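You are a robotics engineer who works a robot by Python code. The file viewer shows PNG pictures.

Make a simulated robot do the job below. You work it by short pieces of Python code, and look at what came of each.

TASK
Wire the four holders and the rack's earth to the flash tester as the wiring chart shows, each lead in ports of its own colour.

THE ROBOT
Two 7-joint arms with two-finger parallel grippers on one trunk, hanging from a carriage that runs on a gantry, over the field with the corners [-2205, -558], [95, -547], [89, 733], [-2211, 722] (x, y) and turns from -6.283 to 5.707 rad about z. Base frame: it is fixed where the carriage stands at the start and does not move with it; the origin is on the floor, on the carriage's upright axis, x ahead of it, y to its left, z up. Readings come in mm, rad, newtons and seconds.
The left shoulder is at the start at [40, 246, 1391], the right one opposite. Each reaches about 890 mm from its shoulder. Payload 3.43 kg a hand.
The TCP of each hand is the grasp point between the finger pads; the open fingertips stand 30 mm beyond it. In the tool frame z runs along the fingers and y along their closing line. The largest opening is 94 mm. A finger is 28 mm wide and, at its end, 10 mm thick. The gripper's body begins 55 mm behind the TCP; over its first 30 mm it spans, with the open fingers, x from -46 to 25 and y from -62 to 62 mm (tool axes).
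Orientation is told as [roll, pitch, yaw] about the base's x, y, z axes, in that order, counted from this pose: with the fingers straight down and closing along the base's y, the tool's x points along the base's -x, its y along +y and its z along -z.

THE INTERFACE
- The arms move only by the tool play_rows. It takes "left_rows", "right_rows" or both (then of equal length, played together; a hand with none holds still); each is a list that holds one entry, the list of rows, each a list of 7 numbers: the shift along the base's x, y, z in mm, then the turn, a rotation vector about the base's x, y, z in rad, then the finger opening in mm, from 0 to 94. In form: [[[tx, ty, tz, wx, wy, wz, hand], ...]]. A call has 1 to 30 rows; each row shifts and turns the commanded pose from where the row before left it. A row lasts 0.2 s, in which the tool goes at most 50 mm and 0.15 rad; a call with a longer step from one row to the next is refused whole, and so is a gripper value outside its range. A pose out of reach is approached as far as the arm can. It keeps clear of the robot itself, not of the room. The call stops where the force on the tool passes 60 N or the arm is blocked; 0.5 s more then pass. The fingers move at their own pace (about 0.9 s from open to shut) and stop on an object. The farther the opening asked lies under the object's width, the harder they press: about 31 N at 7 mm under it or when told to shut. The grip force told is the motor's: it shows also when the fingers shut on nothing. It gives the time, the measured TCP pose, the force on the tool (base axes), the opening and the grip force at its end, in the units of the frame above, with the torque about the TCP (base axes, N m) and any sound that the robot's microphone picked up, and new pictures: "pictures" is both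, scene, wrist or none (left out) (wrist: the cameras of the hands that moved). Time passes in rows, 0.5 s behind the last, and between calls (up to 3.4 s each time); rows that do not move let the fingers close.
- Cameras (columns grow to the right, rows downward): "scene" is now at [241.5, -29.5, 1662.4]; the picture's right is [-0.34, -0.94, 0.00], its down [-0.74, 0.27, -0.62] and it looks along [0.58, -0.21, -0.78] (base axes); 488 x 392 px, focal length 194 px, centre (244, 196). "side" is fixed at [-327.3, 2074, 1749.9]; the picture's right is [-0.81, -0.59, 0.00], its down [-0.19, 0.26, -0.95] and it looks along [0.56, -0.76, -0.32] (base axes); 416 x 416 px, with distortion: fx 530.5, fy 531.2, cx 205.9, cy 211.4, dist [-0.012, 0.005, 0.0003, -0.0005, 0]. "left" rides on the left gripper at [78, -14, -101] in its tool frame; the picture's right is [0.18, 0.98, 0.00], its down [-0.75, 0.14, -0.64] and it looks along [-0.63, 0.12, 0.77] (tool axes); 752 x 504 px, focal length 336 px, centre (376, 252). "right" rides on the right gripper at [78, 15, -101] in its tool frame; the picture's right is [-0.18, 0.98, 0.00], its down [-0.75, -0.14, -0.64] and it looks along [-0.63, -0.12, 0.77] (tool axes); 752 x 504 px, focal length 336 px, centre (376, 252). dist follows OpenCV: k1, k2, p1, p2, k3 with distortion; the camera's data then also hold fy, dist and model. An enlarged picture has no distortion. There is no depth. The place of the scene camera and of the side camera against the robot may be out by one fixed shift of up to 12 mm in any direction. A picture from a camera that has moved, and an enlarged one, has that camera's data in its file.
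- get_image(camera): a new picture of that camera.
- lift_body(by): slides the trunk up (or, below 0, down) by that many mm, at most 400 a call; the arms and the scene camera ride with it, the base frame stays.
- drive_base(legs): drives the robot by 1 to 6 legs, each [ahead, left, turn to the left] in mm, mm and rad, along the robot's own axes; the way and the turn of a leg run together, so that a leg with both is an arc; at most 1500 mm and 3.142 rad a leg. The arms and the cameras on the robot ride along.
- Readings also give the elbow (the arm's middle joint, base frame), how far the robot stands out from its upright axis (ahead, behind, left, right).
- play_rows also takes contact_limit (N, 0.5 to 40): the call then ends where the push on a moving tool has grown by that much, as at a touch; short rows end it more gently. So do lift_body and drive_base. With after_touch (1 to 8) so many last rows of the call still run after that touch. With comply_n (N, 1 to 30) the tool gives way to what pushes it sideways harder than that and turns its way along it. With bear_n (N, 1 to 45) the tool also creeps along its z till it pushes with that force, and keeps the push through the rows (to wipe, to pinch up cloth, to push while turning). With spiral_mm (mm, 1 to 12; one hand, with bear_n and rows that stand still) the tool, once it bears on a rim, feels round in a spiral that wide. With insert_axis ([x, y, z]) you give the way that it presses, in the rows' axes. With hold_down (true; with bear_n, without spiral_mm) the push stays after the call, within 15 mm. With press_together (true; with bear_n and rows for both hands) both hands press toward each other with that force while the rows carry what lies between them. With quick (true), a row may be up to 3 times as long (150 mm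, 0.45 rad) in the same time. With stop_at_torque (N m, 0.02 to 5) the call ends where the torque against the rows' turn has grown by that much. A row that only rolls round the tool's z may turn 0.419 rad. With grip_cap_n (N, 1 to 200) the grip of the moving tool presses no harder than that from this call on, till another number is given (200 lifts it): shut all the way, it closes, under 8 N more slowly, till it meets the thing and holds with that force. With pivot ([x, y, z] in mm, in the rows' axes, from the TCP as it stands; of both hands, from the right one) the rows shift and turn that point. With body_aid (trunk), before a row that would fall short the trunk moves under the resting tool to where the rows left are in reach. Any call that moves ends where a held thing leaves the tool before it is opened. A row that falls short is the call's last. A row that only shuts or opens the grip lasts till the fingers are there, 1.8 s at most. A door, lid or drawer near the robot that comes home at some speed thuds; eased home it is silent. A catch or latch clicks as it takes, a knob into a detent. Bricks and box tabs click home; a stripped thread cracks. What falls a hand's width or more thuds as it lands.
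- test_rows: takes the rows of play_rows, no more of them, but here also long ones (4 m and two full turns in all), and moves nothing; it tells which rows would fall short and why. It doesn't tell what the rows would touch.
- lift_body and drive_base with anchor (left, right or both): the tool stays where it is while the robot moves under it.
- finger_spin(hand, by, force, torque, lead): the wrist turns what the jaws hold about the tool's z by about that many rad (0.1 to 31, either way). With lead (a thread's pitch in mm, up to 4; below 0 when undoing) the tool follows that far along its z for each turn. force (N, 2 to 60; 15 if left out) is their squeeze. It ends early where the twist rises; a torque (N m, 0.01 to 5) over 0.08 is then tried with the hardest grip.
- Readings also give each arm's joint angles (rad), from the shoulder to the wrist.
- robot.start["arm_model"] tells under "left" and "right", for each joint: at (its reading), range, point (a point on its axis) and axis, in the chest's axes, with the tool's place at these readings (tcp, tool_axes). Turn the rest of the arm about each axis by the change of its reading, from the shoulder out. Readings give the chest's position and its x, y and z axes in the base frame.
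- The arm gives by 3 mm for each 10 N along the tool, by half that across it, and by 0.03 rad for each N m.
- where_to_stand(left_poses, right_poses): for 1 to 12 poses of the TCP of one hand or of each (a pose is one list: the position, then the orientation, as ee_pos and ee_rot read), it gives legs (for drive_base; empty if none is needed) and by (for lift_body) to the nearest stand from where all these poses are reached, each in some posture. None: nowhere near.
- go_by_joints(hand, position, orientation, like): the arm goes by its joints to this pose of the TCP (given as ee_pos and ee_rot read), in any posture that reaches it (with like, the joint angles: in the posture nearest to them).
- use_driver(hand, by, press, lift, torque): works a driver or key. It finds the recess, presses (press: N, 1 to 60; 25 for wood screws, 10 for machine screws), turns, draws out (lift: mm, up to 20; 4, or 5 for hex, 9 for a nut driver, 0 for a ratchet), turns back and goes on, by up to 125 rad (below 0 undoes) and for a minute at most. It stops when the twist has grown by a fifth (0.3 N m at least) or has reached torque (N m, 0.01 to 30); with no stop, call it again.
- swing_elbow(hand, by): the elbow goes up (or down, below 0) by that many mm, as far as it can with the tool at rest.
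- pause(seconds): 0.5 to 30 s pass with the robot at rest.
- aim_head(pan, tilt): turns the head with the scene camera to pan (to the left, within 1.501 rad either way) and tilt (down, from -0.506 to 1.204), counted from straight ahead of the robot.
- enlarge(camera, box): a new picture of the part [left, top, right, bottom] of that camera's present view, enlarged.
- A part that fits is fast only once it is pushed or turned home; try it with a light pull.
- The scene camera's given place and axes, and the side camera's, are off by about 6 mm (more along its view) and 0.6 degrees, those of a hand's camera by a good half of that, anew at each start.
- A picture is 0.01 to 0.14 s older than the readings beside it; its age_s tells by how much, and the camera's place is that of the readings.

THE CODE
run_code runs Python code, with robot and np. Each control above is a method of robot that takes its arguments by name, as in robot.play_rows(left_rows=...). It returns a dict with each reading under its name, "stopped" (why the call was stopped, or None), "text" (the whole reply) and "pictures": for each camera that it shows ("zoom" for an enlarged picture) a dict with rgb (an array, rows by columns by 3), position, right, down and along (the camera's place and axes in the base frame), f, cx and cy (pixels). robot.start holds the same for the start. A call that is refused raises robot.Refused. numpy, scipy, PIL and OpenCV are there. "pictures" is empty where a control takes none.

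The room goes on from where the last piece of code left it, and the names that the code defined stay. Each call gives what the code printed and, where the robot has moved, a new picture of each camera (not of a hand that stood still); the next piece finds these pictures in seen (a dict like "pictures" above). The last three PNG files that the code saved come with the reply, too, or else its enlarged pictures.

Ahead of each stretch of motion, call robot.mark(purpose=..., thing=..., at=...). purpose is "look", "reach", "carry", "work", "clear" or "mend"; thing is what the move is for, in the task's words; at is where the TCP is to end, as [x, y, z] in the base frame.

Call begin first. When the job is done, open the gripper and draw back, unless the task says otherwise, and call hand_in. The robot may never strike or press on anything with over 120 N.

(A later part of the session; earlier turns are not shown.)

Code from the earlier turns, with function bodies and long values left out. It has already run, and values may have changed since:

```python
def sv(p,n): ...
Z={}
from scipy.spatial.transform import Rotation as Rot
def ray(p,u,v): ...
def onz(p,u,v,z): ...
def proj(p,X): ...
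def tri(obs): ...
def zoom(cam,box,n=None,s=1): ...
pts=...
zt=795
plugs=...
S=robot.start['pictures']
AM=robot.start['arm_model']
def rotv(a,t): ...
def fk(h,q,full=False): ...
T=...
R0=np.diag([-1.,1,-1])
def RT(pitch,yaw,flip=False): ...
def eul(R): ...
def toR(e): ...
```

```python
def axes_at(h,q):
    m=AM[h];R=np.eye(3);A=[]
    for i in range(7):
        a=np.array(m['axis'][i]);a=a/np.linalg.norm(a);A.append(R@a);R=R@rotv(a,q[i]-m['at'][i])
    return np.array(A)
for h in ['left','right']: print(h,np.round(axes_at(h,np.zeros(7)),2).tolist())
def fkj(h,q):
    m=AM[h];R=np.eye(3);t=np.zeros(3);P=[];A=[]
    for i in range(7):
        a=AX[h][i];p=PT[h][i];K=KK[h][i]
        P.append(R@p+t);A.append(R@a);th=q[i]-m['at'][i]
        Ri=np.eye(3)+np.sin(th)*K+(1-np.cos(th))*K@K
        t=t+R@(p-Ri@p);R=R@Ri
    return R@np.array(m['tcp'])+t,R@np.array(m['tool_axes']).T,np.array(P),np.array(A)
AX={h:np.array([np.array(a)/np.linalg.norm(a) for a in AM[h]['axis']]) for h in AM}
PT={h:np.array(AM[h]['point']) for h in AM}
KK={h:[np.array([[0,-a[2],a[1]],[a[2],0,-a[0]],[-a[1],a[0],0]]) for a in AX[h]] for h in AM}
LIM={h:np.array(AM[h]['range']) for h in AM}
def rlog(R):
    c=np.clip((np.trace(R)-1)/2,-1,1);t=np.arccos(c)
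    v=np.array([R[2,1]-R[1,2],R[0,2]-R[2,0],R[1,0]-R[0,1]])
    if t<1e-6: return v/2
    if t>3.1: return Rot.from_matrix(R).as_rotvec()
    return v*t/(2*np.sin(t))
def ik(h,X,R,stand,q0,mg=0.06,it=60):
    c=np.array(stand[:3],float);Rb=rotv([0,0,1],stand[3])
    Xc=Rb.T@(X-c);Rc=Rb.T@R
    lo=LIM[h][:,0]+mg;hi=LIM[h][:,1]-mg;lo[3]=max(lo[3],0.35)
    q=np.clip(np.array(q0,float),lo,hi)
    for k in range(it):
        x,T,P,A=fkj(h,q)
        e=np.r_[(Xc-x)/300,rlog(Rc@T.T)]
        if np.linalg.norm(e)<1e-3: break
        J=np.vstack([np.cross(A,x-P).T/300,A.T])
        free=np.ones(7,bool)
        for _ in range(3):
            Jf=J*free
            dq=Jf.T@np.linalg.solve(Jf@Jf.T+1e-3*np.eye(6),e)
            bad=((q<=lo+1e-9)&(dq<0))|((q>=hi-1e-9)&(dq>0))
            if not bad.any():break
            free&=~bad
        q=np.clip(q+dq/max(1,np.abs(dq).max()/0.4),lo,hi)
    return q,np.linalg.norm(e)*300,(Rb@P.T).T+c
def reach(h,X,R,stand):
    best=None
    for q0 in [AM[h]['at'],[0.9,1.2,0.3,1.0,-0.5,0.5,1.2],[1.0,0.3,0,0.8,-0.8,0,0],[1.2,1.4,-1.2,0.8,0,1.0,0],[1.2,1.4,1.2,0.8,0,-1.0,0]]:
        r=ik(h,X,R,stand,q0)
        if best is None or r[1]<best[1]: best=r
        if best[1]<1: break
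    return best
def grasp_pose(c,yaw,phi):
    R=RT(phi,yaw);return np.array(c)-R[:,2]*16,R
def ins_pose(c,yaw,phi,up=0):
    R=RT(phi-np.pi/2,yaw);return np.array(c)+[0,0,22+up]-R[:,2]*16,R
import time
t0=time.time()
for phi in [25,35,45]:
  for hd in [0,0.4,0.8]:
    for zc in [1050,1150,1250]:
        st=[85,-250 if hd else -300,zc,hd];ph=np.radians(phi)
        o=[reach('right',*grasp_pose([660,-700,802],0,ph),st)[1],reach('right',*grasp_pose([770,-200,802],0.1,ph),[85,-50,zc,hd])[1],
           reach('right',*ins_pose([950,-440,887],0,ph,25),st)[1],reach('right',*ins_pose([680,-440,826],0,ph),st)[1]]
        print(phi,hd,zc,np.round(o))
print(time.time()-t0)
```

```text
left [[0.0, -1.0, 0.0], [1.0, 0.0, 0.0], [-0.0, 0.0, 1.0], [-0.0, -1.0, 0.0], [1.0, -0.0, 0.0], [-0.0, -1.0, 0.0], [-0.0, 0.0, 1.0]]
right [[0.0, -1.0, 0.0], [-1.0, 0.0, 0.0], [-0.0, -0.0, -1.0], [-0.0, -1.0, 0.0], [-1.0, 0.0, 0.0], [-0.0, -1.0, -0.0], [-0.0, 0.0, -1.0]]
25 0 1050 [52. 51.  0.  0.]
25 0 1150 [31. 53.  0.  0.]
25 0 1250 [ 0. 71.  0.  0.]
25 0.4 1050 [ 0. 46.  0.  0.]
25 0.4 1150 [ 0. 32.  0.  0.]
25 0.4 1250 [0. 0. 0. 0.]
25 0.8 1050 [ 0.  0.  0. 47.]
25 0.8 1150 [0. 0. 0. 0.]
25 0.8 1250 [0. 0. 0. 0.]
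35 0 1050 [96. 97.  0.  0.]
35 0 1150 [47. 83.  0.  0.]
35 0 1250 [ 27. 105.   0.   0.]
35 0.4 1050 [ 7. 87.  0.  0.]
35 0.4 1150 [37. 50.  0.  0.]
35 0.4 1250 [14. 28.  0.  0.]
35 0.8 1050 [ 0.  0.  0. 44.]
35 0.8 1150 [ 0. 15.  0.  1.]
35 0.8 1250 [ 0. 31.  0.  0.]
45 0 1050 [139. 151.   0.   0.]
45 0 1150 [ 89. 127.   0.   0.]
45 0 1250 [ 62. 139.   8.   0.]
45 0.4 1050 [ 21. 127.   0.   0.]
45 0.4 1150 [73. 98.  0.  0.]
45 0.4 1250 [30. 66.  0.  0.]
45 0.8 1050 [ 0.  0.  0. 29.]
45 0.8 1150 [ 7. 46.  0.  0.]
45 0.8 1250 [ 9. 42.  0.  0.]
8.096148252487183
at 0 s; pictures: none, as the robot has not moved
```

```python
def Rx(t):
    t=np.asarray(t,float);c,s=np.cos(t),np.sin(t);o=np.ones_like(t);z=0*o
    return np.stack([np.stack([o,z,z],-1),np.stack([z,c,-s],-1),np.stack([z,s,c],-1)],-2)
def Ry(t):
    t=np.asarray(t,float);c,s=np.cos(t),np.sin(t);o=np.ones_like(t);z=0*o
    return np.stack([np.stack([c,z,s],-1),np.stack([z,o,z],-1),np.stack([-s,z,c],-1)],-2)
def Rz(t):
    t=np.asarray(t,float);c,s=np.cos(t),np.sin(t);o=np.ones_like(t);z=0*o
    return np.stack([np.stack([c,-s,z],-1),np.stack([s,c,z],-1),np.stack([z,z,o],-1)],-2)
q4g=np.linspace(0.205,2.513,400)
vg=np.array([31.3,0,283.1])+Ry(q4g)@np.array([-31.3,0,338.7]);dg=np.linalg.norm(vg,axis=1)
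Q7=np.linspace(-3,3,61);Q6=np.linspace(-2.007,2.007,41)
def allik(h,X,R,stand):
    sg=1 if h=='left' else -1
    c=np.array(stand[:3],float);Rb=Rz(stand[3]);Xc=Rb.T@(X-c);M=Rb.T@R@R0.T
    S=np.array([40,sg*246.2,0]);W6=Xc+M@[0,0,190.]
    if np.linalg.norm(W6-S)>705: return np.zeros((0,7)),np.zeros((0,3)),np.zeros(0)
    def ev(q7,q6):
        F5=M@Rz(-sg*q7)@Ry(q6)
        s=np.einsum('...ji,j->...i',F5,S-W6)-[0,0,78.2]
        d=np.linalg.norm(s,axis=-1);q4=np.interp(-d,-dg,q4g,left=np.nan,right=np.nan)
        return s[...,0]-np.interp(q4,q4g,vg[:,0]),q4,s,F5
    A,B=np.meshgrid(Q7,Q6,indexing='ij');f=ev(A,B)[0]
    i,j=np.nonzero(f[:,:-1]*f[:,1:]<0)
    q7=Q7[i];q6=Q6[j]+(Q6[1]-Q6[0])*f[i,j]/(f[i,j]-f[i,j+1])
    i,j=np.nonzero(f[:-1]*f[1:]<0)
    q7=np.r_[q7,Q7[i]+(Q7[1]-Q7[0])*f[i,j]/(f[i,j]-f[i+1,j])];q6=np.r_[q6,Q6[j]]
    if not len(q7): return np.zeros((0,7)),np.zeros((0,3)),np.zeros(0)
    _,q4,s,F5=ev(q7,q6);t5=np.arctan2(s[:,1],s[:,2])
    F3=F5@Rx(-t5)@Ry(q4)
    b=np.arcsin(np.clip(-F3[:,1,2],-1,1));a=np.arctan2(F3[:,0,2],F3[:,2,2]);g=np.arctan2(F3[:,1,0],F3[:,1,1])
    w=lambda x,m=0:(x-m+np.pi)%(2*np.pi)-np.pi+m
    Qs=np.r_[np.c_[w(-a,0.9),w(sg*b,1.1),w(sg*g),q4,sg*t5,q6,q7],np.c_[w(-a+np.pi,0.9),w(sg*(np.pi-b),1.1),w(sg*(g+np.pi)),q4,sg*t5,q6,q7]]
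    E=(Rb@(S+F3@[31.3,0,-338.7]).T).T+c;E=np.r_[E,E]
    mg=np.minimum(Qs-LIM[h][:,0],LIM[h][:,1]-Qs);mg[:,3]=np.minimum(mg[:,3],Qs[:,3]-0.35);m=mg.min(1)
    ok=m>0
    return Qs[ok],E[ok],m[ok]
Qs,E,m=allik('right',np.array([339.9,-413.3,1162.3]),R0,[0,0,1391.7,0]);print(len(m),np.round(Qs[m.argmax()],2).tolist(),fk('right',Qs[m.argmax()])[0])
def marg(h,X,R,st):
    Qs,E,m=allik(h,X,R,st)
    ok=(E[:,1]>-890)&~((E[:,0]>520)&(E[:,1]>120))&((E[:,2]>900)|(E[:,0]<500))
    return m[ok].max() if ok.any() else -1
def grasp_pose(c,yaw,phi,flip=False):
    R=RT(phi,yaw,flip);return np.array(c)-R[:,2]*18,R
def ins_pose(c,yaw,phi,up=0,flip=False):
    R=RT(phi-np.pi/2,yaw,flip);return np.array(c)+[0,0,22+up]-R[:,2]*18,R
PL={}
for k,(n,a,b) in plugs.items():
    A=onz(Z[n],a[0]/2,a[1]/2,802);B=onz(Z[n],b[0]/2,b[1]/2,802);d=(A-B)/np.linalg.norm(A-B)
    PL[k]=(B+d*9,np.arctan2(-d[1],-d[0]))
t0=time.time()
for h in ['left','right']:
 for k in ['G1a','Y1b','R2b','Y3a','Y4b','R4a']:
  for phi in [25,35,42]:
    best=[]
    for hd in np.arange(0,1.61,0.2)*(1 if h=='right' else -1):
      bb=(-1,)
      for y in range(-540,500,100):
        for z in range(1050,1500,100):
          mm=marg(h,*grasp_pose(*PL[k],np.radians(phi)),[88,y,z,hd])
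          if mm>bb[0]: bb=(mm,y,z)
      best.append('%.2f(%d,%d)'%bb if bb[0]>0 else '-')
    print(h,k,phi,*best)
print(time.time()-t0)
```

```text
7 [-0.24, 2.11, 0.04, 2.26, -1.06, 0.26, 2.4] [ 340.4 -412.4 -230. ]
left G1a 25 0.16(-340,1250) 0.25(-240,1350) 0.30(-240,1350) 0.52(-540,1050) 0.68(-440,1150) 0.80(-240,1350) 0.62(-140,1450) 0.53(260,1050) 0.54(360,1050)
left G1a 35 - 0.04(-340,1050) 0.26(-340,1050) 0.41(-440,1050) 0.53(-440,1050) 0.66(-340,1150) 0.70(-140,1250) 0.50(-40,1250) 0.50(60,1450)
left G1a 42 - 0.03(-340,1050) 0.13(-440,1050) 0.37(-440,1050) 0.57(-440,1050) 0.62(-340,1150) 0.70(-240,1250) 0.57(-140,1150) 0.52(260,1150)
left Y1b 25 - 0.02(-140,1150) 0.16(-40,1250) 0.26(-140,1350) 0.49(-440,1050) 0.69(-340,1150) 0.60(-240,1150) 0.58(60,1150) 0.54(60,1250)
left Y1b 35 - - - 0.13(-240,1050) 0.35(-340,1050) 0.51(-340,1050) 0.64(-240,1150) 0.60(-140,1150) 0.61(160,1150)
left Y1b 42 - - - 0.06(-240,1050) 0.29(-240,1050) 0.43(-240,1050) 0.58(-140,1150) 0.60(-140,1150) 0.70(160,1150)
left R2b 25 - - 0.15(-340,1250) 0.18(-540,1050) 0.41(-540,1050) 0.69(-540,1150) 0.66(-540,1150) 0.54(-140,1150) 0.51(-40,1150)
left R2b 35 - - - 0.10(-440,1050) 0.30(-540,1050) 0.49(-540,1050) 0.66(-440,1150) 0.60(-340,1150) 0.65(-40,1150)
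left R2b 42 - - - - 0.22(-440,1050) 0.42(-340,1050) 0.49(-440,1150) 0.57(-240,1150) 0.63(-40,1150)
left Y3a 25 - 0.03(-540,1150) 0.11(-540,1250) 0.26(-540,1350) 0.38(-540,1350) 0.42(-540,1350) 0.46(-540,1450) 0.53(-540,1450) 0.60(-540,1450)
left Y3a 35 - - - 0.01(-440,1050) 0.19(-540,1250) 0.32(-540,1350) 0.43(-540,1350) 0.49(-540,1350) 0.47(-540,1250)
left Y3a 42 - - - 0.00(-540,1050) 0.07(-540,1350) 0.19(-540,1050) 0.35(-540,1050) 0.50(-540,1350) 0.52(-540,1350)
left Y4b 25 - - - - 0.14(-540,1250) 0.20(-540,1250) 0.26(-540,1350) 0.36(-540,1350) 0.50(-540,1050)
left Y4b 35 - - - - - 0.05(-540,1250) 0.18(-540,1250) 0.29(-540,1250) 0.43(-540,1150)
left Y4b 42 - - - - - 0.07(-540,1050) 0.16(-540,1050) 0.31(-540,1050) 0.47(-440,1050)
left R4a 25 - - - - - 0.01(-540,1150) 0.14(-540,1250) 0.17(-540,1050) 0.39(-540,1050)
left R4a 35 - - - - - - - 0.14(-540,1050) 0.31(-540,1050)
left R4a 42 - - - - - - - 0.02(-540,1050) 0.30(-540,1050)
right G1a 25 0.15(160,1250) 0.25(460,1350) 0.36(260,1350) 0.48(460,1150) 0.66(460,1250) 0.60(260,1450) 0.62(260,1450) 0.51(60,1450) 0.49(-140,1050)
right G1a 35 - 0.01(60,1050) 0.15(260,1250) 0.31(260,1350) 0.49(360,1150) 0.61(360,1350) 0.50(260,1150) 0.48(-40,1050) 0.50(-240,1150)
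right G1a 42 - 0.02(60,1050) 0.10(-40,1050) 0.18(360,1050) 0.33(260,1050) 0.47(260,1150) 0.60(260,1350) 0.49(260,1150) 0.54(-240,1150)
right Y1b 25 - 0.04(360,1150) 0.14(360,1250) 0.27(260,1050) 0.37(360,1050) 0.57(260,1150) 0.78(260,1250) 0.65(60,1350) 0.52(-40,1150)
right Y1b 35 - - - 0.08(360,1050) 0.32(260,1050) 0.37(260,1050) 0.60(160,1150) 0.70(160,1250) 0.59(60,1150)
right Y1b 42 - - - 0.00(260,1050) 0.18(360,1050) 0.36(260,1050) 0.45(60,1050) 0.71(160,1150) 0.70(60,1150)
right R2b 25 - - 0.14(-40,1250) 0.22(160,1050) 0.44(260,1050) 0.66(160,1150) 0.73(60,1250) 0.60(-140,1250) 0.50(-340,1150)
right R2b 35 - - - 0.04(60,1050) 0.30(260,1050) 0.50(160,1050) 0.70(60,1150) 0.69(-40,1150) 0.60(-140,1150)
right R2b 42 - - - 0.00(160,1050) 0.20(160,1050) 0.42(160,1050) 0.50(60,1050) 0.63(-40,1150) 0.62(-140,1150)
right Y3a 25 0.16(-540,1250) 0.26(-340,1350) 0.34(-440,1350) 0.45(-440,1350) 0.67(-140,1150) 0.61(-140,1150) 0.53(-540,1450) 0.47(-540,1450) 0.47(-540,1450)
right Y3a 35 - 0.03(-240,1250) 0.17(-540,1350) 0.39(-240,1050) 0.53(-140,1050) 0.68(-240,1150) 0.54(-340,1150) 0.43(-440,1350) 0.43(-540,1350)
right Y3a 42 - 0.00(-540,1050) 0.09(-240,1050) 0.24(-240,1050) 0.41(-240,1050) 0.65(-240,1150) 0.65(-340,1150) 0.48(-440,1150) 0.50(-540,1350)
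right Y4b 25 - 0.07(-440,1250) 0.26(-440,1350) 0.39(-540,1050) 0.67(-340,1150) 0.70(-440,1250) 0.52(-440,1150) 0.36(-540,1350) 0.25(-540,1350)
right Y4b 35 - 0.03(-540,1250) 0.05(-440,1050) 0.30(-440,1050) 0.48(-340,1050) 0.68(-440,1150) 0.59(-540,1150) 0.36(-540,1050) 0.28(-540,1250)
right Y4b 42 - - 0.03(-440,1050) 0.19(-440,1050) 0.41(-340,1050) 0.56(-540,1150) 0.68(-540,1150) 0.49(-540,1050) 0.10(-440,1050)
right R4a 25 0.03(-540,1150) 0.14(-540,1250) 0.18(-440,1050) 0.40(-440,1050) 0.60(-440,1150) 0.60(-440,1150) 0.48(-540,1150) 0.29(-540,1050) 0.13(-540,1250)
right R4a 35 - - 0.13(-540,1050) 0.31(-540,1050) 0.47(-540,1050) 0.58(-540,1150) 0.52(-540,1050) 0.06(-540,1050) -
right R4a 42 - - 0.02(-540,1050) 0.29(-540,1050) 0.40(-540,1050) 0.49(-540,1150) 0.38(-540,1050) 0.05(-540,1150) -
10.56338119506836
at 0 s; pictures: none, as the robot has not moved
```

```python
PORT={'rA':[715,-297,827],'rB':[715,-367,827],'rC':[715,-437,827],'rD':[715,-507,827],'yA':[675,-297,827],'yB':[675,-367,827],'yC':[675,-437,827],'yD':[675,-507,827],'gE':[691,-563,827],
'r1':[950,-299,887],'r2':[950,-369,887],'r3':[950,-439,887],'r4':[950,-509,887],'y1':[903,-299,887],'y2':[903,-369,887],'y3':[903,-439,887],'y4':[903,-509,887],'gT':[914,-565,887]}
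ph=np.radians(45)
def evalstand(st,pl,po,yaws=(0,)):
    o={}
    for k in pl: o[k]=marg('right',*grasp_pose(*PL[k],ph),st)
    for k in po: o[k]=max(min(marg('right',*ins_pose(PORT[k],y,ph,u),st) for u in (0,60)) for y in yaws)
    return o
def search(pl,po,yaws=(0,)):
    res=[]
    for hd in [0.7,0.85,1.0,1.15,1.3]:
        for y in range(-540,250,65):
            for z in (1080,1150,1220,1290):
                st=[88,y,z,hd];o=evalstand(st,pl,[])
                if min(o.values())<0.1: continue
                o.update(evalstand(st,[],po,yaws));res.append((min(o.values()),st,o))
    res.sort(key=lambda r:-r[0])
    for r in res[:6]: print(round(r[0],2),r[1],{k:round(float(v),2) for k,v in r[2].items()})
    print()
search(['R1a','R2b','R2a','Y2a'],['rA','rB','r1','r3'],(0,-0.3))
search(['Y1a','G1a'],['yA','yC','y1','y2'],(0,-0.3))
search(['Y3a','R4b','Y4b'],['yB','rD','r2','r4','yD'],(0,0.3))
gl=[(234,617),(228,540),(216,450),(216,370),(203,290),(188,225),(200,195),(230,186),(258,200),(265,250),(270,330),(272,390),(288,450),(292,540),(300,603)]
P=np.array([onz(Z['L'],u/2,v/2,797) for u,v in gl]);print('green',np.linalg.norm(np.diff(P,axis=0),axis=1).sum())
gl=[(692,418),(670,375),(620,325),(560,285),(480,238),(420,200),(380,160),(380,132),(410,127),(445,143),(480,185),(540,232),(590,270),(650,305),(700,350),(740,395),(752,423)]
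P=np.array([onz(Z['R'],u/2,v/2,797) for u,v in gl]);print('red',np.linalg.norm(np.diff(P,axis=0),axis=1).sum())
print('chart corners',tri([(Z['ch'],135/2,238/2),(Z['sc'],243/2,153/2)]),tri([(Z['ch'],783/2,122/2),(Z['sc'],507/2,76/2)]),tri([(Z['ch'],667/2,508/2),(Z['sc'],484/2,440/2)]))
```

```text
0.25 [88, -20, 1220, 1.3] {'R1a': 0.5, 'R2b': 0.27, 'R2a': 0.25, 'Y2a': 0.48, 'rA': 0.29, 'rB': 0.3, 'r1': 0.69, 'r3': 0.55}
0.23 [88, 45, 1150, 1.15] {'R1a': 0.5, 'R2b': 0.23, 'R2a': 0.25, 'Y2a': 0.5, 'rA': 0.26, 'rB': 0.29, 'r1': 0.55, 'r3': 0.59}
0.22 [88, 110, 1150, 1.15] {'R1a': 0.55, 'R2b': 0.28, 'R2a': 0.3, 'Y2a': 0.6, 'rA': 0.3, 'rB': 0.22, 'r1': 0.62, 'r3': 0.37}
0.21 [88, 110, 1080, 1.0] {'R1a': 0.38, 'R2b': 0.31, 'R2a': 0.3, 'Y2a': 0.47, 'rA': 0.21, 'rB': 0.24, 'r1': 0.46, 'r3': 0.63}
0.2 [88, 175, 1080, 1.0] {'R1a': 0.4, 'R2b': 0.36, 'R2a': 0.36, 'Y2a': 0.5, 'rA': 0.25, 'rB': 0.2, 'r1': 0.56, 'r3': 0.31}
0.2 [88, 45, 1080, 1.15] {'R1a': 0.44, 'R2b': 0.46, 'R2a': 0.41, 'Y2a': 0.48, 'rA': 0.21, 'rB': 0.2, 'r1': 0.42, 'r3': 0.61}

0.16 [88, 110, 1150, 1.3] {'Y1a': 0.36, 'G1a': 0.31, 'yA': 0.16, 'yC': 0.16, 'y1': 0.49, 'y2': 0.3}
0.16 [88, 175, 1150, 1.15] {'Y1a': 0.23, 'G1a': 0.4, 'yA': 0.16, 'yC': 0.19, 'y1': 0.57, 'y2': 0.4}
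0.16 [88, 110, 1080, 1.0] {'Y1a': 0.18, 'G1a': 0.28, 'yA': 0.18, 'yC': 0.16, 'y1': 0.34, 'y2': 0.4}
0.15 [88, 240, 1080, 1.0] {'Y1a': 0.29, 'G1a': 0.43, 'yA': 0.15, 'yC': 0.17, 'y1': 0.53, 'y2': 0.58}
0.15 [88, 175, 1290, 1.3] {'Y1a': 0.15, 'G1a': 0.35, 'yA': 0.33, 'yC': 0.36, 'y1': 0.45, 'y2': 0.27}
0.15 [88, 45, 1150, 1.3] {'Y1a': 0.27, 'G1a': 0.37, 'yA': 0.16, 'yC': 0.15, 'y1': 0.43, 'y2': 0.47}

0.09 [88, -540, 1150, 0.85] {'Y3a': 0.2, 'R4b': 0.31, 'Y4b': 0.18, 'yB': 0.25, 'rD': 0.21, 'r2': 0.65, 'r4': 0.53, 'yD': 0.09}
0.08 [88, -540, 1080, 0.7] {'Y3a': 0.19, 'R4b': 0.33, 'Y4b': 0.18, 'yB': 0.15, 'rD': 0.17, 'r2': 0.62, 'r4': 0.46, 'yD': 0.08}
0.02 [88, -540, 1220, 1.15] {'Y3a': 0.44, 'R4b': 0.23, 'Y4b': 0.48, 'yB': 0.19, 'rD': 0.12, 'r2': 0.7, 'r4': 0.69, 'yD': 0.02}
0.0 [88, -475, 1080, 0.7] {'Y3a': 0.24, 'R4b': 0.2, 'Y4b': 0.2, 'yB': 0.13, 'rD': 0.17, 'r2': 0.55, 'r4': 0.47, 'yD': 0.0}
-1 [88, -540, 1080, 0.85] {'Y3a': 0.34, 'R4b': 0.36, 'Y4b': 0.36, 'yB': 0.08, 'rD': 0.16, 'r2': 0.51, 'r4': 0.56, 'yD': -1.0}
-1 [88, -475, 1080, 0.85] {'Y3a': 0.4, 'R4b': 0.24, 'Y4b': 0.42, 'yB': 0.12, 'rD': 0.06, 'r2': 0.43, 'r4': 0.61, 'yD': -1.0}

green 567.9048818669155
red 566.8641060632245
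chart corners (array([ 990.7, -218.4, 1247.2]), [1.7, 1.7]) (array([1003.9, -667.6, 1239.2]), [2.8, 2.8]) (array([ 994.2, -651.1,  935.6]), [5.6, 5.6])
at 0 s; pictures: none, as the robot has not moved
```

```python
def show(nm,X,R,st,n=5):
    Qs,E,m=allik('right',X,R,st)
    print(nm,len(m))
    if len(m):
        o=np.argsort(E[:,2]);idx=o[np.unique(np.linspace(0,len(o)-1,n).astype(int))]
        for i in idx: print('    ',np.round(Qs[i],2).tolist(),E[i].round(),round(m[i],2))
for st in ([88,45,1150,1.15],[88,60,1250,1.15]):
    print(st)
    for k in ['R1b','R2b']: show(k,*grasp_pose(*PL[k],ph),st)
    for k in ['rA','r1']:
        for y in (0,-0.5): show(k+str(y),*ins_pose(PORT[k],y,ph),st)
```

```text
[88, 45, 1150, 1.15]
R1b 33
     [1.74, 0.69, 2.08, 1.51, 1.34, 0.88, -2.6] [ 644.  106. 1175.] 0.13
     [1.97, 0.75, 2.16, 1.6, 0.95, 1.03, -2.8] [ 647.   79. 1222.] 0.2
     [-0.46, 1.99, -0.66, 1.6, -0.94, 1.03, 2.4] [ 650.  -80. 1246.] 0.52
     [-0.6, 2.12, -0.73, 1.65, -0.53, 1.1, 2.63] [ 647.  -42. 1267.] 0.37
     [-0.75, 2.23, -0.82, 1.68, -0.07, 1.13, 2.9] [ 646.   -1. 1273.] 0.1
R2b 30
     [0.19, 1.49, -1.71, 0.52, 1.29, 2.01, -2.24] [ 638. -150. 1092.] 0.0
     [2.02, 1.33, 2.33, 0.84, 0.87, 1.55, -2.8] [ 660.  -99. 1156.] 0.2
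     [2.01, 1.22, 2.51, 0.96, -0.5, 1.5, 2.3] [ 666.  -60. 1169.] 0.05
     [-1.02, 1.91, -0.87, 0.99, 0.33, 1.49, 3.0] [ 664.  -74. 1180.] 0.0
     [-1.02, 1.92, -0.84, 1.01, 0.09, 1.49, 2.8] [ 664.  -68. 1182.] 0.13
rA0 28
     [0.09, 0.28, 1.89, 2.05, 1.25, -1.94, -1.9] [449. -52. 833.] 0.07
     [0.53, 0.4, 2.15, 2.11, 0.3, -1.81, -1.5] [529.  41. 881.] 0.19
     [-0.96, -0.0, 1.67, 2.06, -1.09, -0.43, 1.3] [ 243. -286.  958.] 0.19
     [-0.61, 1.91, -1.94, 2.02, 1.46, -0.6, 2.39] [ 646. -116. 1227.] 0.01
     [0.59, 2.4, -2.38, 2.1, 0.69, -0.3, 2.1] [ 490. -256. 1333.] 0.16
rA-0.5 45
     [0.23, 0.1, 1.78, 2.21, 0.73, -1.45, -1.0] [416.  20. 824.] 0.3
     [0.32, 0.07, 1.98, 2.23, -0.07, -1.44, -0.4] [416.  44. 827.] 0.28
     [-0.5, 0.08, 1.83, 2.16, -1.41, -1.1, 1.6] [ 313. -194.  859.] 0.05
     [1.37, 0.77, 1.9, 2.18, 1.18, -0.97, -2.7] [ 652.   72. 1096.] 0.29
     [0.19, 2.31, -1.98, 2.23, 0.29, -0.7, 2.9] [ 554. -176. 1351.] 0.1
r10 109
     [0.31, 0.72, 1.92, 1.45, -0.56, -1.47, -0.3] [577. -63. 922.] 0.54
     [2.81, 2.39, -1.25, 1.29, -1.27, -1.02, 0.8] [ 526. -198.  939.] 0.16
     [2.28, 2.42, -1.45, 1.34, -1.12, -0.57, 1.2] [ 482. -284. 1000.] 0.15
     [1.61, 1.07, 1.63, 1.32, 1.18, -0.69, -2.7] [ 669.  -22. 1153.] 0.29
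     [0.25, 2.17, -1.87, 1.47, 0.41, -0.01, 2.7] [ 579. -185. 1310.] 0.3
r1-0.5 113
     [-0.05, 0.59, 1.5, 1.55, 0.16, -1.36, 0.0] [ 521. -117.  887.] 0.64
     [-0.34, 0.66, 1.61, 1.5, -0.75, -1.29, 1.0] [ 507. -191.  917.] 0.71
     [2.34, 2.37, -1.59, 1.44, -1.06, -1.0, 1.67] [ 499. -270.  996.] 0.19
     [1.46, 2.26, -1.66, 1.48, -0.86, -0.5, 2.33] [ 509. -307. 1168.] 0.31
     [-0.13, 2.21, -1.51, 1.56, -0.02, -0.13, -3.0] [ 605. -116. 1324.] 0.0
[88, 60, 1250, 1.15]
R1b 20
     [1.34, 0.77, 2.31, 1.21, 1.43, 0.7, -2.45] [ 648.   91. 1178.] 0.03
     [1.5, 0.83, 2.4, 1.3, 1.18, 0.86, -2.6] [ 657.   79. 1212.] 0.16
     [1.66, 0.9, 2.47, 1.38, 0.86, 0.97, -2.8] [ 663.   62. 1243.] 0.09
     [1.79, 0.96, 2.53, 1.43, 0.54, 1.03, -3.0] [ 666.   44. 1265.] 0.0
     [-1.12, 2.02, -0.44, 1.46, -0.22, 1.06, 2.8] [ 668.   -9. 1283.] 0.03
R2b 2
     [0.37, 1.29, -2.22, 0.35, 0.7, 1.69, -2.9] [ 630. -111. 1133.] 0.0
     [0.57, 1.32, -2.45, 0.46, 0.6, 1.62, -3.0] [ 638. -104. 1149.] 0.0
rA0 34
     [-0.21, 0.07, 2.15, 1.78, -1.4, -0.8, 0.58] [ 340. -103.  925.] 0.07
     [0.46, 0.48, 2.22, 1.82, 1.16, -1.67, -2.4] [537.  25. 982.] 0.31
     [0.65, 0.5, 2.38, 1.91, 0.28, -1.62, -1.8] [ 559.   63. 1009.] 0.19
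     [-1.07, -0.03, 1.31, 1.89, -0.64, -0.33, 1.1] [ 229. -281. 1080.] 0.08
     [1.22, 2.53, -2.55, 1.9, 0.39, -0.26, 1.8] [ 413. -327. 1317.] 0.01
rA-0.5 64
     [0.06, -0.09, 2.0, 2.01, -0.51, -1.1, 0.2] [331.   5. 910.] 0.31
     [-0.42, -0.15, 1.65, 2.01, -0.57, -0.98, 0.8] [ 253. -125.  941.] 0.25
     [0.86, 0.41, 2.28, 2.02, 0.31, -1.16, -1.5] [ 559.  129. 1038.] 0.29
     [1.71, 1.06, 2.17, 2.01, 0.56, -0.97, -2.7] [ 669.    1. 1252.] 0.3
     [0.58, 2.06, -2.28, 2.02, 0.31, -0.8, 2.8] [ 574. -215. 1355.] 0.2
r10 105
     [0.01, 0.62, 1.96, 1.24, -0.77, -1.13, 0.0] [ 528. -102.  992.] 0.61
     [2.73, 2.53, -1.4, 1.19, -0.95, -0.78, 0.6] [ 486. -193. 1015.] 0.04
     [-0.87, 0.65, 1.44, 1.23, -0.82, -0.4, 1.09] [ 463. -270. 1086.] 0.28
     [1.36, 1.14, 2.05, 1.19, 0.94, -0.7, -2.66] [ 666.  -34. 1212.] 0.34
     [0.41, 1.93, -2.08, 1.29, 0.47, -0.1, 2.7] [ 606. -184. 1330.] 0.3
r1-0.5 97
     [-0.02, 0.5, 1.55, 1.41, 0.11, -1.12, 0.0] [500. -87. 968.] 0.89
     [-0.54, 0.59, 1.42, 1.37, -0.54, -1.0, 1.08] [ 469. -213. 1021.] 0.61
     [-0.92, 0.71, 1.28, 1.35, -0.69, -0.8, 1.62] [ 477. -270. 1099.] 0.24
     [1.62, 0.97, 2.02, 1.38, 0.48, -0.39, -2.2] [ 667.   31. 1245.] 0.55
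     [-0.16, 1.96, -1.5, 1.41, -0.01, -0.23, -3.0] [ 633. -121. 1347.] 0.0
at 0 s; pictures: none, as the robot has not moved
```

```python
def marg2(X,R,st,flip,ret=False):
    Qs,E,m=allik('right',X,R,st)
    ok=(E[:,1]>-880)&~((E[:,0]>520)&(E[:,1]>110))&(E[:,2]>1050)&(Qs[:,1]>1.65)&(Qs[:,0]<1.5)
    if not flip: ok&=Qs[:,6]>0
    if not ok.any(): return (-1,None,None) if ret else -1
    i=np.nonzero(ok)[0][m[ok].argmax()]
    return (m[i],Qs[i],E[i]) if ret else m[i]
def search2(pl,po,phi,flip,yaws=(0,),ys=range(-540,250,65),n=2):
    res=[];ph=np.radians(phi)
    for hd in [0.5,0.7,0.85,1.0,1.15,1.3]:
        for y in ys:
            for z in (1010,1080,1150,1220,1290):
                st=[88,y,z,hd];o={k:marg2(*grasp_pose(*PL[k],ph,flip),st,flip) for k in pl}
                if o and min(o.values())<0.05: continue
                for k in po: o[k]=max(min(marg2(*ins_pose(PORT[k],yy,ph,u,flip),st,flip) for u in (0,60)) for yy in yaws)
                res.append((min(o.values()),st,o))
    res.sort(key=lambda r:-r[0])
    for r in res[:n]: print(phi,flip,round(r[0],2),r[1],{k:round(float(v),2) for k,v in r[2].items()})
t0=time.time()
for phi,flip in [(45,False),(37,False),(37,True),(28,True)]:
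    search2(['R1a','R2b'],['rA','rB','r1','r3'],phi,flip,(0,-0.3),range(-280,250,65))
    search2(['Y3a','R4b','Y4b'],['yB','rD','r2','yD'],phi,flip,(0,0.3),range(-540,-300,65))
print(time.time()-t0)
```

```text
45 False 0.2 [88, 110, 1080, 1.0] {'R1a': 0.38, 'R2b': 0.2, 'rA': 0.21, 'rB': 0.24, 'r1': 0.39, 'r3': 0.43}
45 False 0.18 [88, -20, 1150, 1.3] {'R1a': 0.47, 'R2b': 0.41, 'rA': 0.2, 'rB': 0.18, 'r1': 0.2, 'r3': 0.23}
45 False -1 [88, -540, 1010, 0.7] {'Y3a': 0.17, 'R4b': 0.26, 'Y4b': 0.08, 'yB': -1.0, 'rD': -1.0, 'r2': 0.03, 'yD': -1.0}
45 False -1 [88, -540, 1080, 0.7] {'Y3a': 0.19, 'R4b': 0.2, 'Y4b': 0.18, 'yB': -1.0, 'rD': 0.0, 'r2': 0.0, 'yD': -1.0}
37 False 0.23 [88, 45, 1150, 1.15] {'R1a': 0.43, 'R2b': 0.43, 'rA': 0.24, 'rB': 0.23, 'r1': 0.29, 'r3': 0.3}
37 False 0.21 [88, 175, 1080, 1.0] {'R1a': 0.38, 'R2b': 0.37, 'rA': 0.29, 'rB': 0.21, 'r1': 0.3, 'r3': 0.42}
37 False -1 [88, -475, 1080, 0.5] {'Y3a': 0.09, 'R4b': 0.06, 'Y4b': 0.07, 'yB': -1.0, 'rD': 0.2, 'r2': -1.0, 'yD': 0.0}
37 False -1 [88, -540, 1010, 0.7] {'Y3a': 0.22, 'R4b': 0.33, 'Y4b': 0.2, 'yB': -1.0, 'rD': -1.0, 'r2': 0.06, 'yD': -1.0}
37 True 0.21 [88, 175, 1080, 1.0] {'R1a': 0.39, 'R2b': 0.38, 'rA': 0.25, 'rB': 0.21, 'r1': 0.44, 'r3': 0.46}
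37 True 0.2 [88, 45, 1150, 1.15] {'R1a': 0.52, 'R2b': 0.43, 'rA': 0.25, 'rB': 0.2, 'r1': 0.42, 'r3': 0.53}
37 True 0.03 [88, -410, 1010, 0.5] {'Y3a': 0.08, 'R4b': 0.14, 'Y4b': 0.2, 'yB': 0.15, 'rD': 0.18, 'r2': 0.09, 'yD': 0.03}
37 True -1 [88, -475, 1080, 0.5] {'Y3a': 0.1, 'R4b': 0.1, 'Y4b': 0.08, 'yB': -1.0, 'rD': 0.22, 'r2': -1.0, 'yD': 0.1}
28 True 0.25 [88, 175, 1080, 0.85] {'R1a': 0.37, 'R2b': 0.37, 'rA': 0.25, 'rB': 0.27, 'r1': 0.43, 'r3': 0.55}
28 True 0.24 [88, 240, 1080, 0.85] {'R1a': 0.38, 'R2b': 0.33, 'rA': 0.28, 'rB': 0.34, 'r1': 0.51, 'r3': 0.24}
28 True -1 [88, -540, 1010, 0.5] {'Y3a': 0.14, 'R4b': 0.23, 'Y4b': 0.13, 'yB': -1.0, 'rD': 0.14, 'r2': -1.0, 'yD': 0.08}
28 True -1 [88, -540, 1080, 0.5] {'Y3a': 0.1, 'R4b': 0.28, 'Y4b': 0.2, 'yB': -1.0, 'rD': 0.1, 'r2': -1.0, 'yD': 0.01}
22.3450710773468
at 0 s; pictures: none, as the robot has not moved
```

```python
def pose6(X,R): return [float(x) for x in np.r_[X,eul(R)]]
for phi,flip in [(45,False),(40,False),(35,True)]:
  ph=np.radians(phi)
  for pl,po in [(['R2a','R2b'],['r3','rA']),(['R1a','R1b','R2a','R2b'],['r3','rA','r1','rB']),(['R3a','R3b'],['r2','rD']),(['R4a','R4b'],['r4','rC']),(['Y4a','Y4b'],['y4','yB'])]:
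    P=[pose6(*grasp_pose(*PL[k],ph,flip)) for k in pl]+[pose6(*ins_pose(PORT[k],0,ph,20,flip)) for k in po]
    r=robot.where_to_stand(right_poses=P)
    print(phi,flip,pl,r['text'][:300])
r=robot.test_rows(right_rows=[[[100,0,-100,0,0.5,0,40],[300,0,-100,0,0.3,0,40]]]);print(r)
```

```text
45 False ['R2a', 'R2b'] legs: [[92.7, -76.3, 0.0], [0.0, 0.0, 1.047]]
by: -400.0
45 False ['R1a', 'R1b', 'R2a', 'R2b'] legs: [[92.7, -76.3, 0.0], [0.0, 0.0, 1.047]]
by: -400.0
45 False ['R3a', 'R3b'] legs: [[75.0, -450.0, 0.0], [0.0, 0.0, 1.047]]
by: -300.0
45 False ['R4a', 'R4b'] legs: [[94.9, -543.7, 0.0], [0.0, 0.0, 1.047]]
by: -300.0
45 False ['Y4a', 'Y4b'] legs: [[94.9, -543.7, 0.0], [0.0, 0.0, 1.047]]
by: -500.0
40 False ['R2a', 'R2b'] legs: [[92.7, -76.3, 0.0], [0.0, 0.0, 1.047]]
by: -300.0
40 False ['R1a', 'R1b', 'R2a', 'R2b'] legs: [[92.7, -76.3, 0.0], [0.0, 0.0, 1.047]]
by: -300.0
40 False ['R3a', 'R3b'] legs: [[94.1, -376.3, 0.0], [0.0, 0.0, 0.524]]
by: -300.0
40 False ['R4a', 'R4b'] legs: [[94.9, -543.7, 0.0], [0.0, 0.0, 1.047]]
by: -300.0
40 False ['Y4a', 'Y4b'] legs: [[73.0, -543.8, 0.0], [0.0, 0.0, 1.047]]
by: -300.0
35 True ['R2a', 'R2b'] legs: [[92.7, -76.3, 0.0], [0.0, 0.0, 1.047]]
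by: -300.0
35 True ['R1a', 'R1b', 'R2a', 'R2b'] legs: [[92.7, -76.3, 0.0], [0.0, 0.0, 1.047]]
by: -300.0
35 True ['R3a', 'R3b'] legs: [[94.1, -376.3, 0.0], [0.0, 0.0, 0.524]]
by: -300.0
35 True ['R4a', 'R4b'] legs: [[94.9, -543.7, 0.0], [0.0, 0.0, 1.047]]
by: -400.0
35 True ['Y4a', 'Y4b'] legs: [[94.9, -543.7, 0.0], [0.0, 0.0, 0.524]]
by: -400.0
{'stopped': None, 'text': 'right hand would fall short: row 2 (row 2: joint 1, 2 at its end (1 is at the shoulder); short by 317.0 mm and 0.314 rad; no clear posture reaches the last pose from here; with body_aid the robot looks for a place from which the rows are in reach)', 'right hand would fall short': 'row 2 (row 2: joint 1, 2 at its end (1 is at the shoulder); short by 317.0 mm and 0.314 rad; no clear posture reaches the last pose from here; with body_aid the robot looks for a place from which the rows are in reach)', 'pictures': {}}
at 0 s; pictures: scene, side
```

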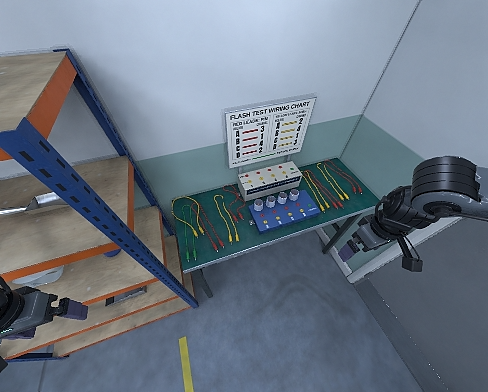

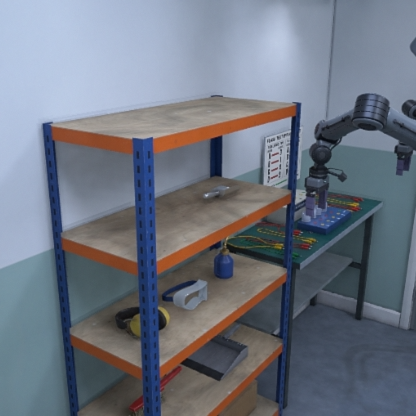

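```python
def search3(pl,po,phi,flip,yaws,ys,hds,zs,xs=(90,),n=6):
    res=[];ph=np.radians(phi)
    for x in xs:
      for hd in hds:
        for y in ys:
            for z in zs:
                st=[x,y,z,hd];o={k:marg2(*grasp_pose(*PL[k],ph,flip),st,flip) for k in pl}
                if o and min(o.values())<0.05: continue
                yw={}
                for k in po: o[k],yw[k]=max((min(marg2(*ins_pose(PORT[k],yy,ph,u,flip),st,flip) for u in (0,60)),yy) for yy in yaws)
                res.append((min(o.values()),st,o,yw))
    res.sort(key=lambda r:-r[0])
    for r in res[:n]: print(round(r[0],2),r[1],{k:round(float(v),2) for k,v in r[2].items()},r[3])
    print()
search3(['R1a','R2b','R2a'],['rA','rB','r1','r3'],43,False,(0.3,0,-0.3,-0.6),range(-160,81,40),(0.95,1.05,1.15,1.25),(1060,1100,1140,1180))
search3(['R3a','R4b','Y4b'],['rC','rD','r2','r4'],43,False,(0.9,0.6,0.3,0),range(-540,-419,40),(0.75,0.85,0.95,1.05,1.15),(1060,1100,1140,1180,1220))
```

```text
0.24 [90, 0, 1180, 1.25] {'R1a': 0.46, 'R2b': 0.24, 'R2a': 0.27, 'rA': 0.24, 'rB': 0.25, 'r1': 0.35, 'r3': 0.26} {'rA': -0.3, 'rB': -0.3, 'r1': 0.3, 'r3': -0.3}
0.24 [90, 40, 1140, 1.15] {'R1a': 0.5, 'R2b': 0.26, 'R2a': 0.28, 'rA': 0.24, 'rB': 0.3, 'r1': 0.34, 'r3': 0.34} {'rA': -0.3, 'rB': -0.3, 'r1': 0.3, 'r3': 0}
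0.23 [90, -40, 1140, 1.15] {'R1a': 0.4, 'R2b': 0.24, 'R2a': 0.25, 'rA': 0.24, 'rB': 0.23, 'r1': 0.29, 'r3': 0.36} {'rA': 0.3, 'rB': 0, 'r1': -0.3, 'r3': 0.3}
0.23 [90, 0, 1140, 1.15] {'R1a': 0.4, 'R2b': 0.25, 'R2a': 0.27, 'rA': 0.23, 'rB': 0.3, 'r1': 0.32, 'r3': 0.33} {'rA': 0, 'rB': -0.3, 'r1': 0.3, 'r3': 0.3}
0.2 [90, 80, 1100, 1.05] {'R1a': 0.41, 'R2b': 0.25, 'R2a': 0.27, 'rA': 0.2, 'rB': 0.26, 'r1': 0.4, 'r3': 0.38} {'rA': 0.3, 'rB': -0.3, 'r1': -0.6, 'r3': -0.6}
0.19 [90, 0, 1140, 1.25] {'R1a': 0.42, 'R2b': 0.44, 'R2a': 0.46, 'rA': 0.19, 'rB': 0.21, 'r1': 0.32, 'r3': 0.25} {'rA': -0.3, 'rB': -0.3, 'r1': 0.3, 'r3': 0}

0.2 [90, -500, 1100, 0.75] {'R3a': 0.33, 'R4b': 0.22, 'Y4b': 0.25, 'rC': 0.25, 'rD': 0.2, 'r2': 0.23, 'r4': 0.55} {'rC': 0.9, 'rD': 0.9, 'r2': 0.9, 'r4': 0.6}
0.19 [90, -540, 1180, 0.95] {'R3a': 0.4, 'R4b': 0.3, 'Y4b': 0.27, 'rC': 0.22, 'rD': 0.19, 'r2': 0.25, 'r4': 0.87} {'rC': 0.9, 'rD': 0.9, 'r2': 0.6, 'r4': 0.9}
0.18 [90, -500, 1060, 0.75] {'R3a': 0.28, 'R4b': 0.32, 'Y4b': 0.27, 'rC': 0.24, 'rD': 0.18, 'r2': 0.28, 'r4': 0.6} {'rC': 0.9, 'rD': 0.9, 'r2': 0.9, 'r4': 0.9}
0.18 [90, -540, 1140, 0.85] {'R3a': 0.35, 'R4b': 0.3, 'Y4b': 0.27, 'rC': 0.25, 'rD': 0.18, 'r2': 0.21, 'r4': 0.59} {'rC': 0.9, 'rD': 0.9, 'r2': 0.9, 'r4': 0.9}
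0.18 [90, -460, 1060, 0.75] {'R3a': 0.29, 'R4b': 0.25, 'Y4b': 0.28, 'rC': 0.22, 'rD': 0.18, 'r2': 0.34, 'r4': 0.69} {'rC': 0.9, 'rD': 0.9, 'r2': 0.9, 'r4': 0.6}
0.18 [90, -540, 1060, 0.75] {'R3a': 0.28, 'R4b': 0.38, 'Y4b': 0.26, 'rC': 0.29, 'rD': 0.2, 'r2': 0.18, 'r4': 0.5} {'rC': 0.9, 'rD': 0.9, 'r2': 0.6, 'r4': 0.9}
at 0 s; pictures: none, as the robot has not moved
```

```python
ST={k:v for k,v in robot.start.items()}
def cur(h='right'): return np.array(ST[h+'_ee_pos'],float),toR(ST[h+'_ee_rot'])
def stand(): return [*ST['chest position'],ST['robot x, y, heading'][2]]
def remap(X,R,st):
    s0=stand();Rd=Rz(s0[3]-st[3]);return Rd@(np.array(X)-st[:3])+s0[:3],Rd@R
def longrows(W,start=None):
    X,R=start or cur();rows=[]
    for X2,R2 in W:
        rows.append([float(v) for v in np.r_[X2-X,Rot.from_matrix(R2@R.T).as_rotvec(),40]]);X,R=X2,R2
    return rows
def test(W,st=None):
    if st is not None: W=[remap(X,R,st) for X,R in W]
    try: return robot.test_rows(right_rows=[longrows(W)])['text']
    except robot.Refused as e: return 'REF '+str(e)
def up(P,d): return (P[0]+np.array([0,0,d]),P[1])
ph=np.radians(43)
def cyc(pk,po,yaw,flip=False):
    g=grasp_pose(*PL[pk],ph,flip);i=ins_pose(PORT[po],yaw,ph,0,flip)
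    return [up(g,100),g,up(g,130),up(i,80),i,up(i,80)]
for st in ([90,-30,1140,1.17],[90,-80,1120,1.15],[90,20,1140,1.2],[90,-20,1100,1.1]):
    print(st)
    print('  ',test(cyc('R2b','r3',0)+cyc('R2a','rA',0),st))
    print('  ',test(cyc('R1b','r1',0)+cyc('R1a','rB',0),st))
```

```text
[90, -30, 1140, 1.17]
   right hand would fall short: row 10, 11, 12 (row 10: joint 2, 5 at its end (1 is at the shoulder); short by 52.0 mm and 0.541 rad; another posture of the arm reaches the last pose; with body_aid the robot looks for a place from which the rows are in reach)
   right hand would fall short: row 10, 11, 12 (row 10: joint 2, 5 at its end (1 is at the shoulder); short by 141.0 mm and 0.663 rad; another posture of the arm reaches the last pose; with body_aid the robot looks for a place from which the rows are in reach)
[90, -80, 1120, 1.15]
   right hand would fall short: row 10, 11, 12 (row 10: joint 2, 5 at its end (1 is at the shoulder); short by 36.0 mm and 0.349 rad; another posture of the arm reaches the last pose; with body_aid the robot looks for a place from which the rows are in reach)
   right hand would fall short: row 10, 11, 12 (row 10: joint 2, 5 at its end (1 is at the shoulder); short by 107.0 mm and 0.506 rad; another posture of the arm reaches the last pose; with body_aid the robot looks for a place from which the rows are in reach)
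[90, 20, 1140, 1.2]
   right hand would fall short: row 10, 11, 12 (row 10: joint 2, 5 at its end (1 is at the shoulder); short by 66.0 mm and 0.698 rad; another posture of the arm reaches the last pose; with body_aid the robot looks for a place from which the rows are in reach)
   right hand would fall short: row 10, 11, 12 (row 10: joint 2, 5 at its end (1 is at the shoulder); short by 176.0 mm and 0.82 rad; another posture of the arm reaches the last pose; with body_aid the robot looks for a place from which the rows are in reach)
[90, -20, 1100, 1.1]
   right hand would fall short: row 10, 11, 12 (row 10: joint 2, 5 at its end (1 is at the shoulder); short by 41.0 mm and 0.419 rad; another posture of the arm reaches the last pose; with body_aid the robot looks for a place from which the rows are in reach)
   right hand would fall short: row 10, 11, 12 (row 10: joint 2, 5 at its end (1 is at the shoulder); short by 122.0 mm and 0.576 rad; another posture of the arm reaches the last pose; with body_aid the robot looks for a place from which the rows are in reach)
at 0 s; pictures: scene, side
```

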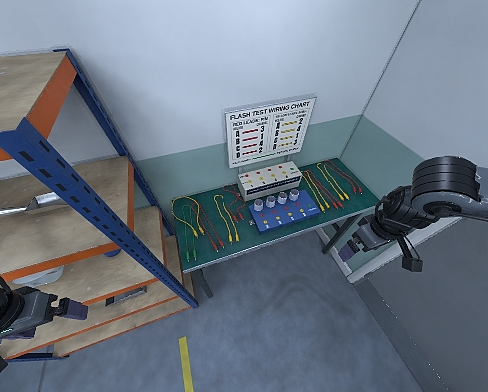

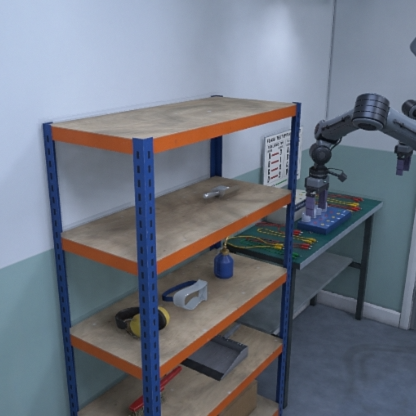

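```python
import re
def short(t):
    m=re.search(r'fall short: (.*?) \((.*?)short by ([\d.]+) mm and ([\d.]+)',t)
    return ('X['+m.group(1)[4:]+'|'+re.sub(r'\(1 is.*?\)|row \d+: | at its end','',m.group(2))+m.group(3)+']') if m else ('ok' if 'short' not in t else t[:80])
t0=time.time()
for st in ([90,-60,1120,1.12],[90,-60,1040,1.05],[90,40,1060,1.0]):
  for flip in (False,True):
    print(st,flip,[ (yw,short(test(cyc('R2a','rA',yw,flip),st))) for yw in (-0.6,-0.3,0,0.3,0.6,0.9)])
print(time.time()-t0)
```

```text
[90, -60, 1120, 1.12] False [(-0.6, 'X[4, 5, 6|joint 5, 7 ; 40.0]'), (-0.3, 'X[4, 5, 6|joint 2, 5 ; 20.0]'), (0, 'X[4, 5, 6|joint 2, 5 ; 34.0]'), (0.3, 'X[4, 5, 6|joint 2, 5 ; 41.0]'), (0.6, 'X[4, 5, 6|joint 2, 5 ; 43.0]'), (0.9, 'X[4, 5, 6|joint 2, 5 ; 41.0]')]
[90, -60, 1120, 1.12] True [(-0.6, 'ok'), (-0.3, 'X[4, 5, 6|joint 2, 5 ; 20.0]'), (0, 'X[4, 5, 6|joint 2, 5 ; 34.0]'), (0.3, 'X[4, 5, 6|joint 2, 5 ; 41.0]'), (0.6, 'X[4, 5, 6|joint 2, 5 ; 43.0]'), (0.9, 'X[4, 5, 6|joint 2, 5 ; 40.0]')]
[90, -60, 1040, 1.05] False [(-0.6, 'X[4, 5, 6|joint 5, 7 ; 39.0]'), (-0.3, 'X[4, 5, 6|joint 2, 4, 5 ; 4.0]'), (0, 'X[4, 5, 6|joint 2, 5 ; 17.0]'), (0.3, 'X[4, 5, 6|joint 2, 5 ; 23.0]'), (0.6, 'X[4, 5, 6|joint 2, 5 ; 25.0]'), (0.9, 'X[4, 5, 6|joint 2, 5 ; 21.0]')]
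[90, -60, 1040, 1.05] True [(-0.6, 'ok'), (-0.3, 'X[4, 5, 6|joint 2, 4, 5 ; 3.0]'), (0, 'X[4, 5, 6|joint 2, 5 ; 17.0]'), (0.3, 'X[4, 5, 6|joint 2, 5 ; 23.0]'), (0.6, 'X[4, 5, 6|joint 2, 5 ; 24.0]'), (0.9, 'X[4, 5, 6|joint 2, 5 ; 20.0]')]
[90, 40, 1060, 1.0] False [(-0.6, 'X[4, 6|joint 2, 5, 7 ; 4.0]'), (-0.3, 'X[4, 5, 6|joint 2, 5 ; 23.0]'), (0, 'X[4, 5, 6|joint 2, 5 ; 31.0]'), (0.3, 'X[4, 5, 6|joint 2, 5 ; 34.0]'), (0.6, 'X[4, 5, 6|joint 2, 5 ; 32.0]'), (0.9, 'X[4, 5, 6|joint 2, 5 ; 23.0]')]
[90, 40, 1060, 1.0] True [(-0.6, 'X[4, 6|joint 2, 5 ; 4.0]'), (-0.3, 'X[4, 5, 6|joint 2, 5 ; 23.0]'), (0, 'X[4, 5, 6|joint 2, 5 ; 31.0]'), (0.3, 'X[4, 5, 6|joint 2, 5 ; 33.0]'), (0.6, 'ok'), (0.9, 'ok')]
31.24881672859192
at 0 s; pictures: scene, side
```

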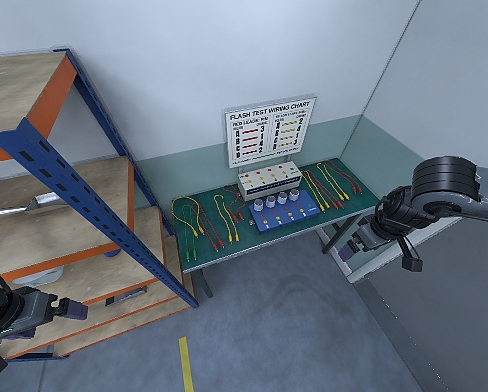

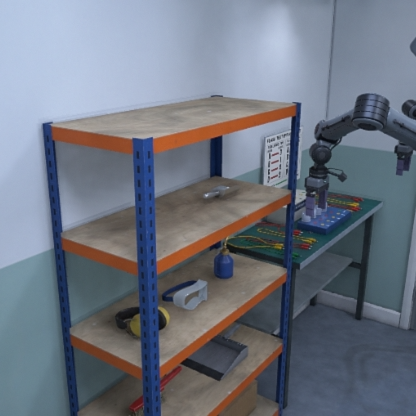

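```python
t0=time.time()
ph=np.radians(42)
for st in ([90,150,1080,1.0],[90,230,1080,1.0],[90,150,1180,1.1],[90,60,1010,0.9],[90,-150,1050,1.05],[90,-150,1150,1.25],[90,-250,1100,1.3]):
    print(st,round(marg2(*grasp_pose(*PL['R2a'],ph),st,False),2),[ (yw,short(test(cyc('R2a','rA',yw),st))) for yw in (-0.5,0,0.5)])
for st in ([90,0,1050,0.65],[90,120,1050,0.7],[90,-120,1050,0.7],[90,100,1200,0.8],[90,-100,1250,0.8],[90,-200,1300,0.9]):
    print(st,round(marg2(*grasp_pose(*PL['R1a'],ph),st,False),2),[ (yw,short(test(cyc('R1a','rB',yw),st))) for yw in (-0.5,0,0.5)])
print(time.time()-t0)
```

```text
[90, 150, 1080, 1.0] 0.28 [(-0.5, 'X[4, 5, 6|joint 2, 5 ; 36.0]'), (0, 'X[4, 5, 6|joint 2, 5 ; 45.0]'), (0.5, 'X[4, 5, 6|joint 2, 5 ; 41.0]')]
[90, 230, 1080, 1.0] 0.27 [(-0.5, 'X[4, 5, 6|joint 2, 5 ; 39.0]'), (0, 'ok'), (0.5, 'ok')]
[90, 150, 1180, 1.1] -1 [(-0.5, 'X[2|joint 1 ; 6.0]'), (0, 'X[2|joint 1 ; 6.0]'), (0.5, 'X[2|joint 1 ; 6.0]')]
[90, 60, 1010, 0.9] 0.16 [(-0.5, 'X[1, 3, 4, 5, 6|joint 2 ; 40.0]'), (0, 'X[1, 3, 4, 5, 6|joint 2 ; 40.0]'), (0.5, 'X[1, 3, 4, 5, 6|joint 2 ; 40.0]')]
[90, -150, 1050, 1.05] 0.2 [(-0.5, 'X[4, 5, 6|joint 2, 7 ; 139.0]'), (0, 'X[4, 5, 6|joint 2, 7 ; 141.0]'), (0.5, 'X[4, 5, 6|joint 2, 7 ; 146.0]')]
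[90, -150, 1150, 1.25] 0.27 [(-0.5, 'X[4, 5, 6|joint 5, 7 ; 56.0]'), (0, 'X[4, 5, 6|joint 2, 5 ; 35.0]'), (0.5, 'X[4, 5, 6|joint 2, 5 ; 49.0]')]
[90, -250, 1100, 1.3] 0.3 [(-0.5, 'X[4, 5, 6|joint 5, 7 ; 76.0]'), (0, 'X[4, 5, 6|joint 4, 5, 7 ; 24.0]'), (0.5, 'X[4, 5, 6|joint 2, 5 ; 27.0]')]
[90, 0, 1050, 0.65] -1 [(-0.5, 'X[1, 2, 3, 4|joint 2, 5 ; 25.0]'), (0, 'X[1, 2, 3, 4|joint 2, 5 ; 25.0]'), (0.5, 'X[1, 2, 3, 4|joint 2, 5 ; 25.0]')]
[90, 120, 1050, 0.7] 0.16 [(-0.5, 'X[1, 3|joint 2, 5 ; 5.0]'), (0, 'X[1, 3|joint 2, 5 ; 5.0]'), (0.5, 'X[1, 3|joint 2, 5 ; 5.0]')]
[90, -120, 1050, 0.7] -1 [(-0.5, 'X[1, 2, 3, 4, 5, 6|joint 2, 5 ; 55.0]'), (0, 'X[1, 2, 3, 4|joint 2, 5 ; 55.0]'), (0.5, 'X[1, 2, 3, 4|joint 2, 5 ; 55.0]')]
[90, 100, 1200, 0.8] 0.01 [(-0.5, 'ok'), (0, 'ok'), (0.5, 'ok')]
[90, -100, 1250, 0.8] -1 [(-0.5, 'X[1, 2, 3, 4, 5, 6|joint 1, 2 ; 13.0]'), (0, 'X[1, 2, 3|joint 1, 2 ; 13.0]'), (0.5, 'X[1, 2, 3|joint 1, 2 ; 13.0]')]
[90, -200, 1300, 0.9] -1 [(-0.5, 'X[1, 2, 3, 4, 5, 6|joint 1, 2, 7 ; 53.0]'), (0, 'X[1, 2, 3, 4|joint 1, 2, 7 ; 53.0]'), (0.5, 'X[1, 2, 3, 4|joint 1, 2, 7 ; 53.0]')]
26.649658918380737
at 0 s; pictures: scene, side
```

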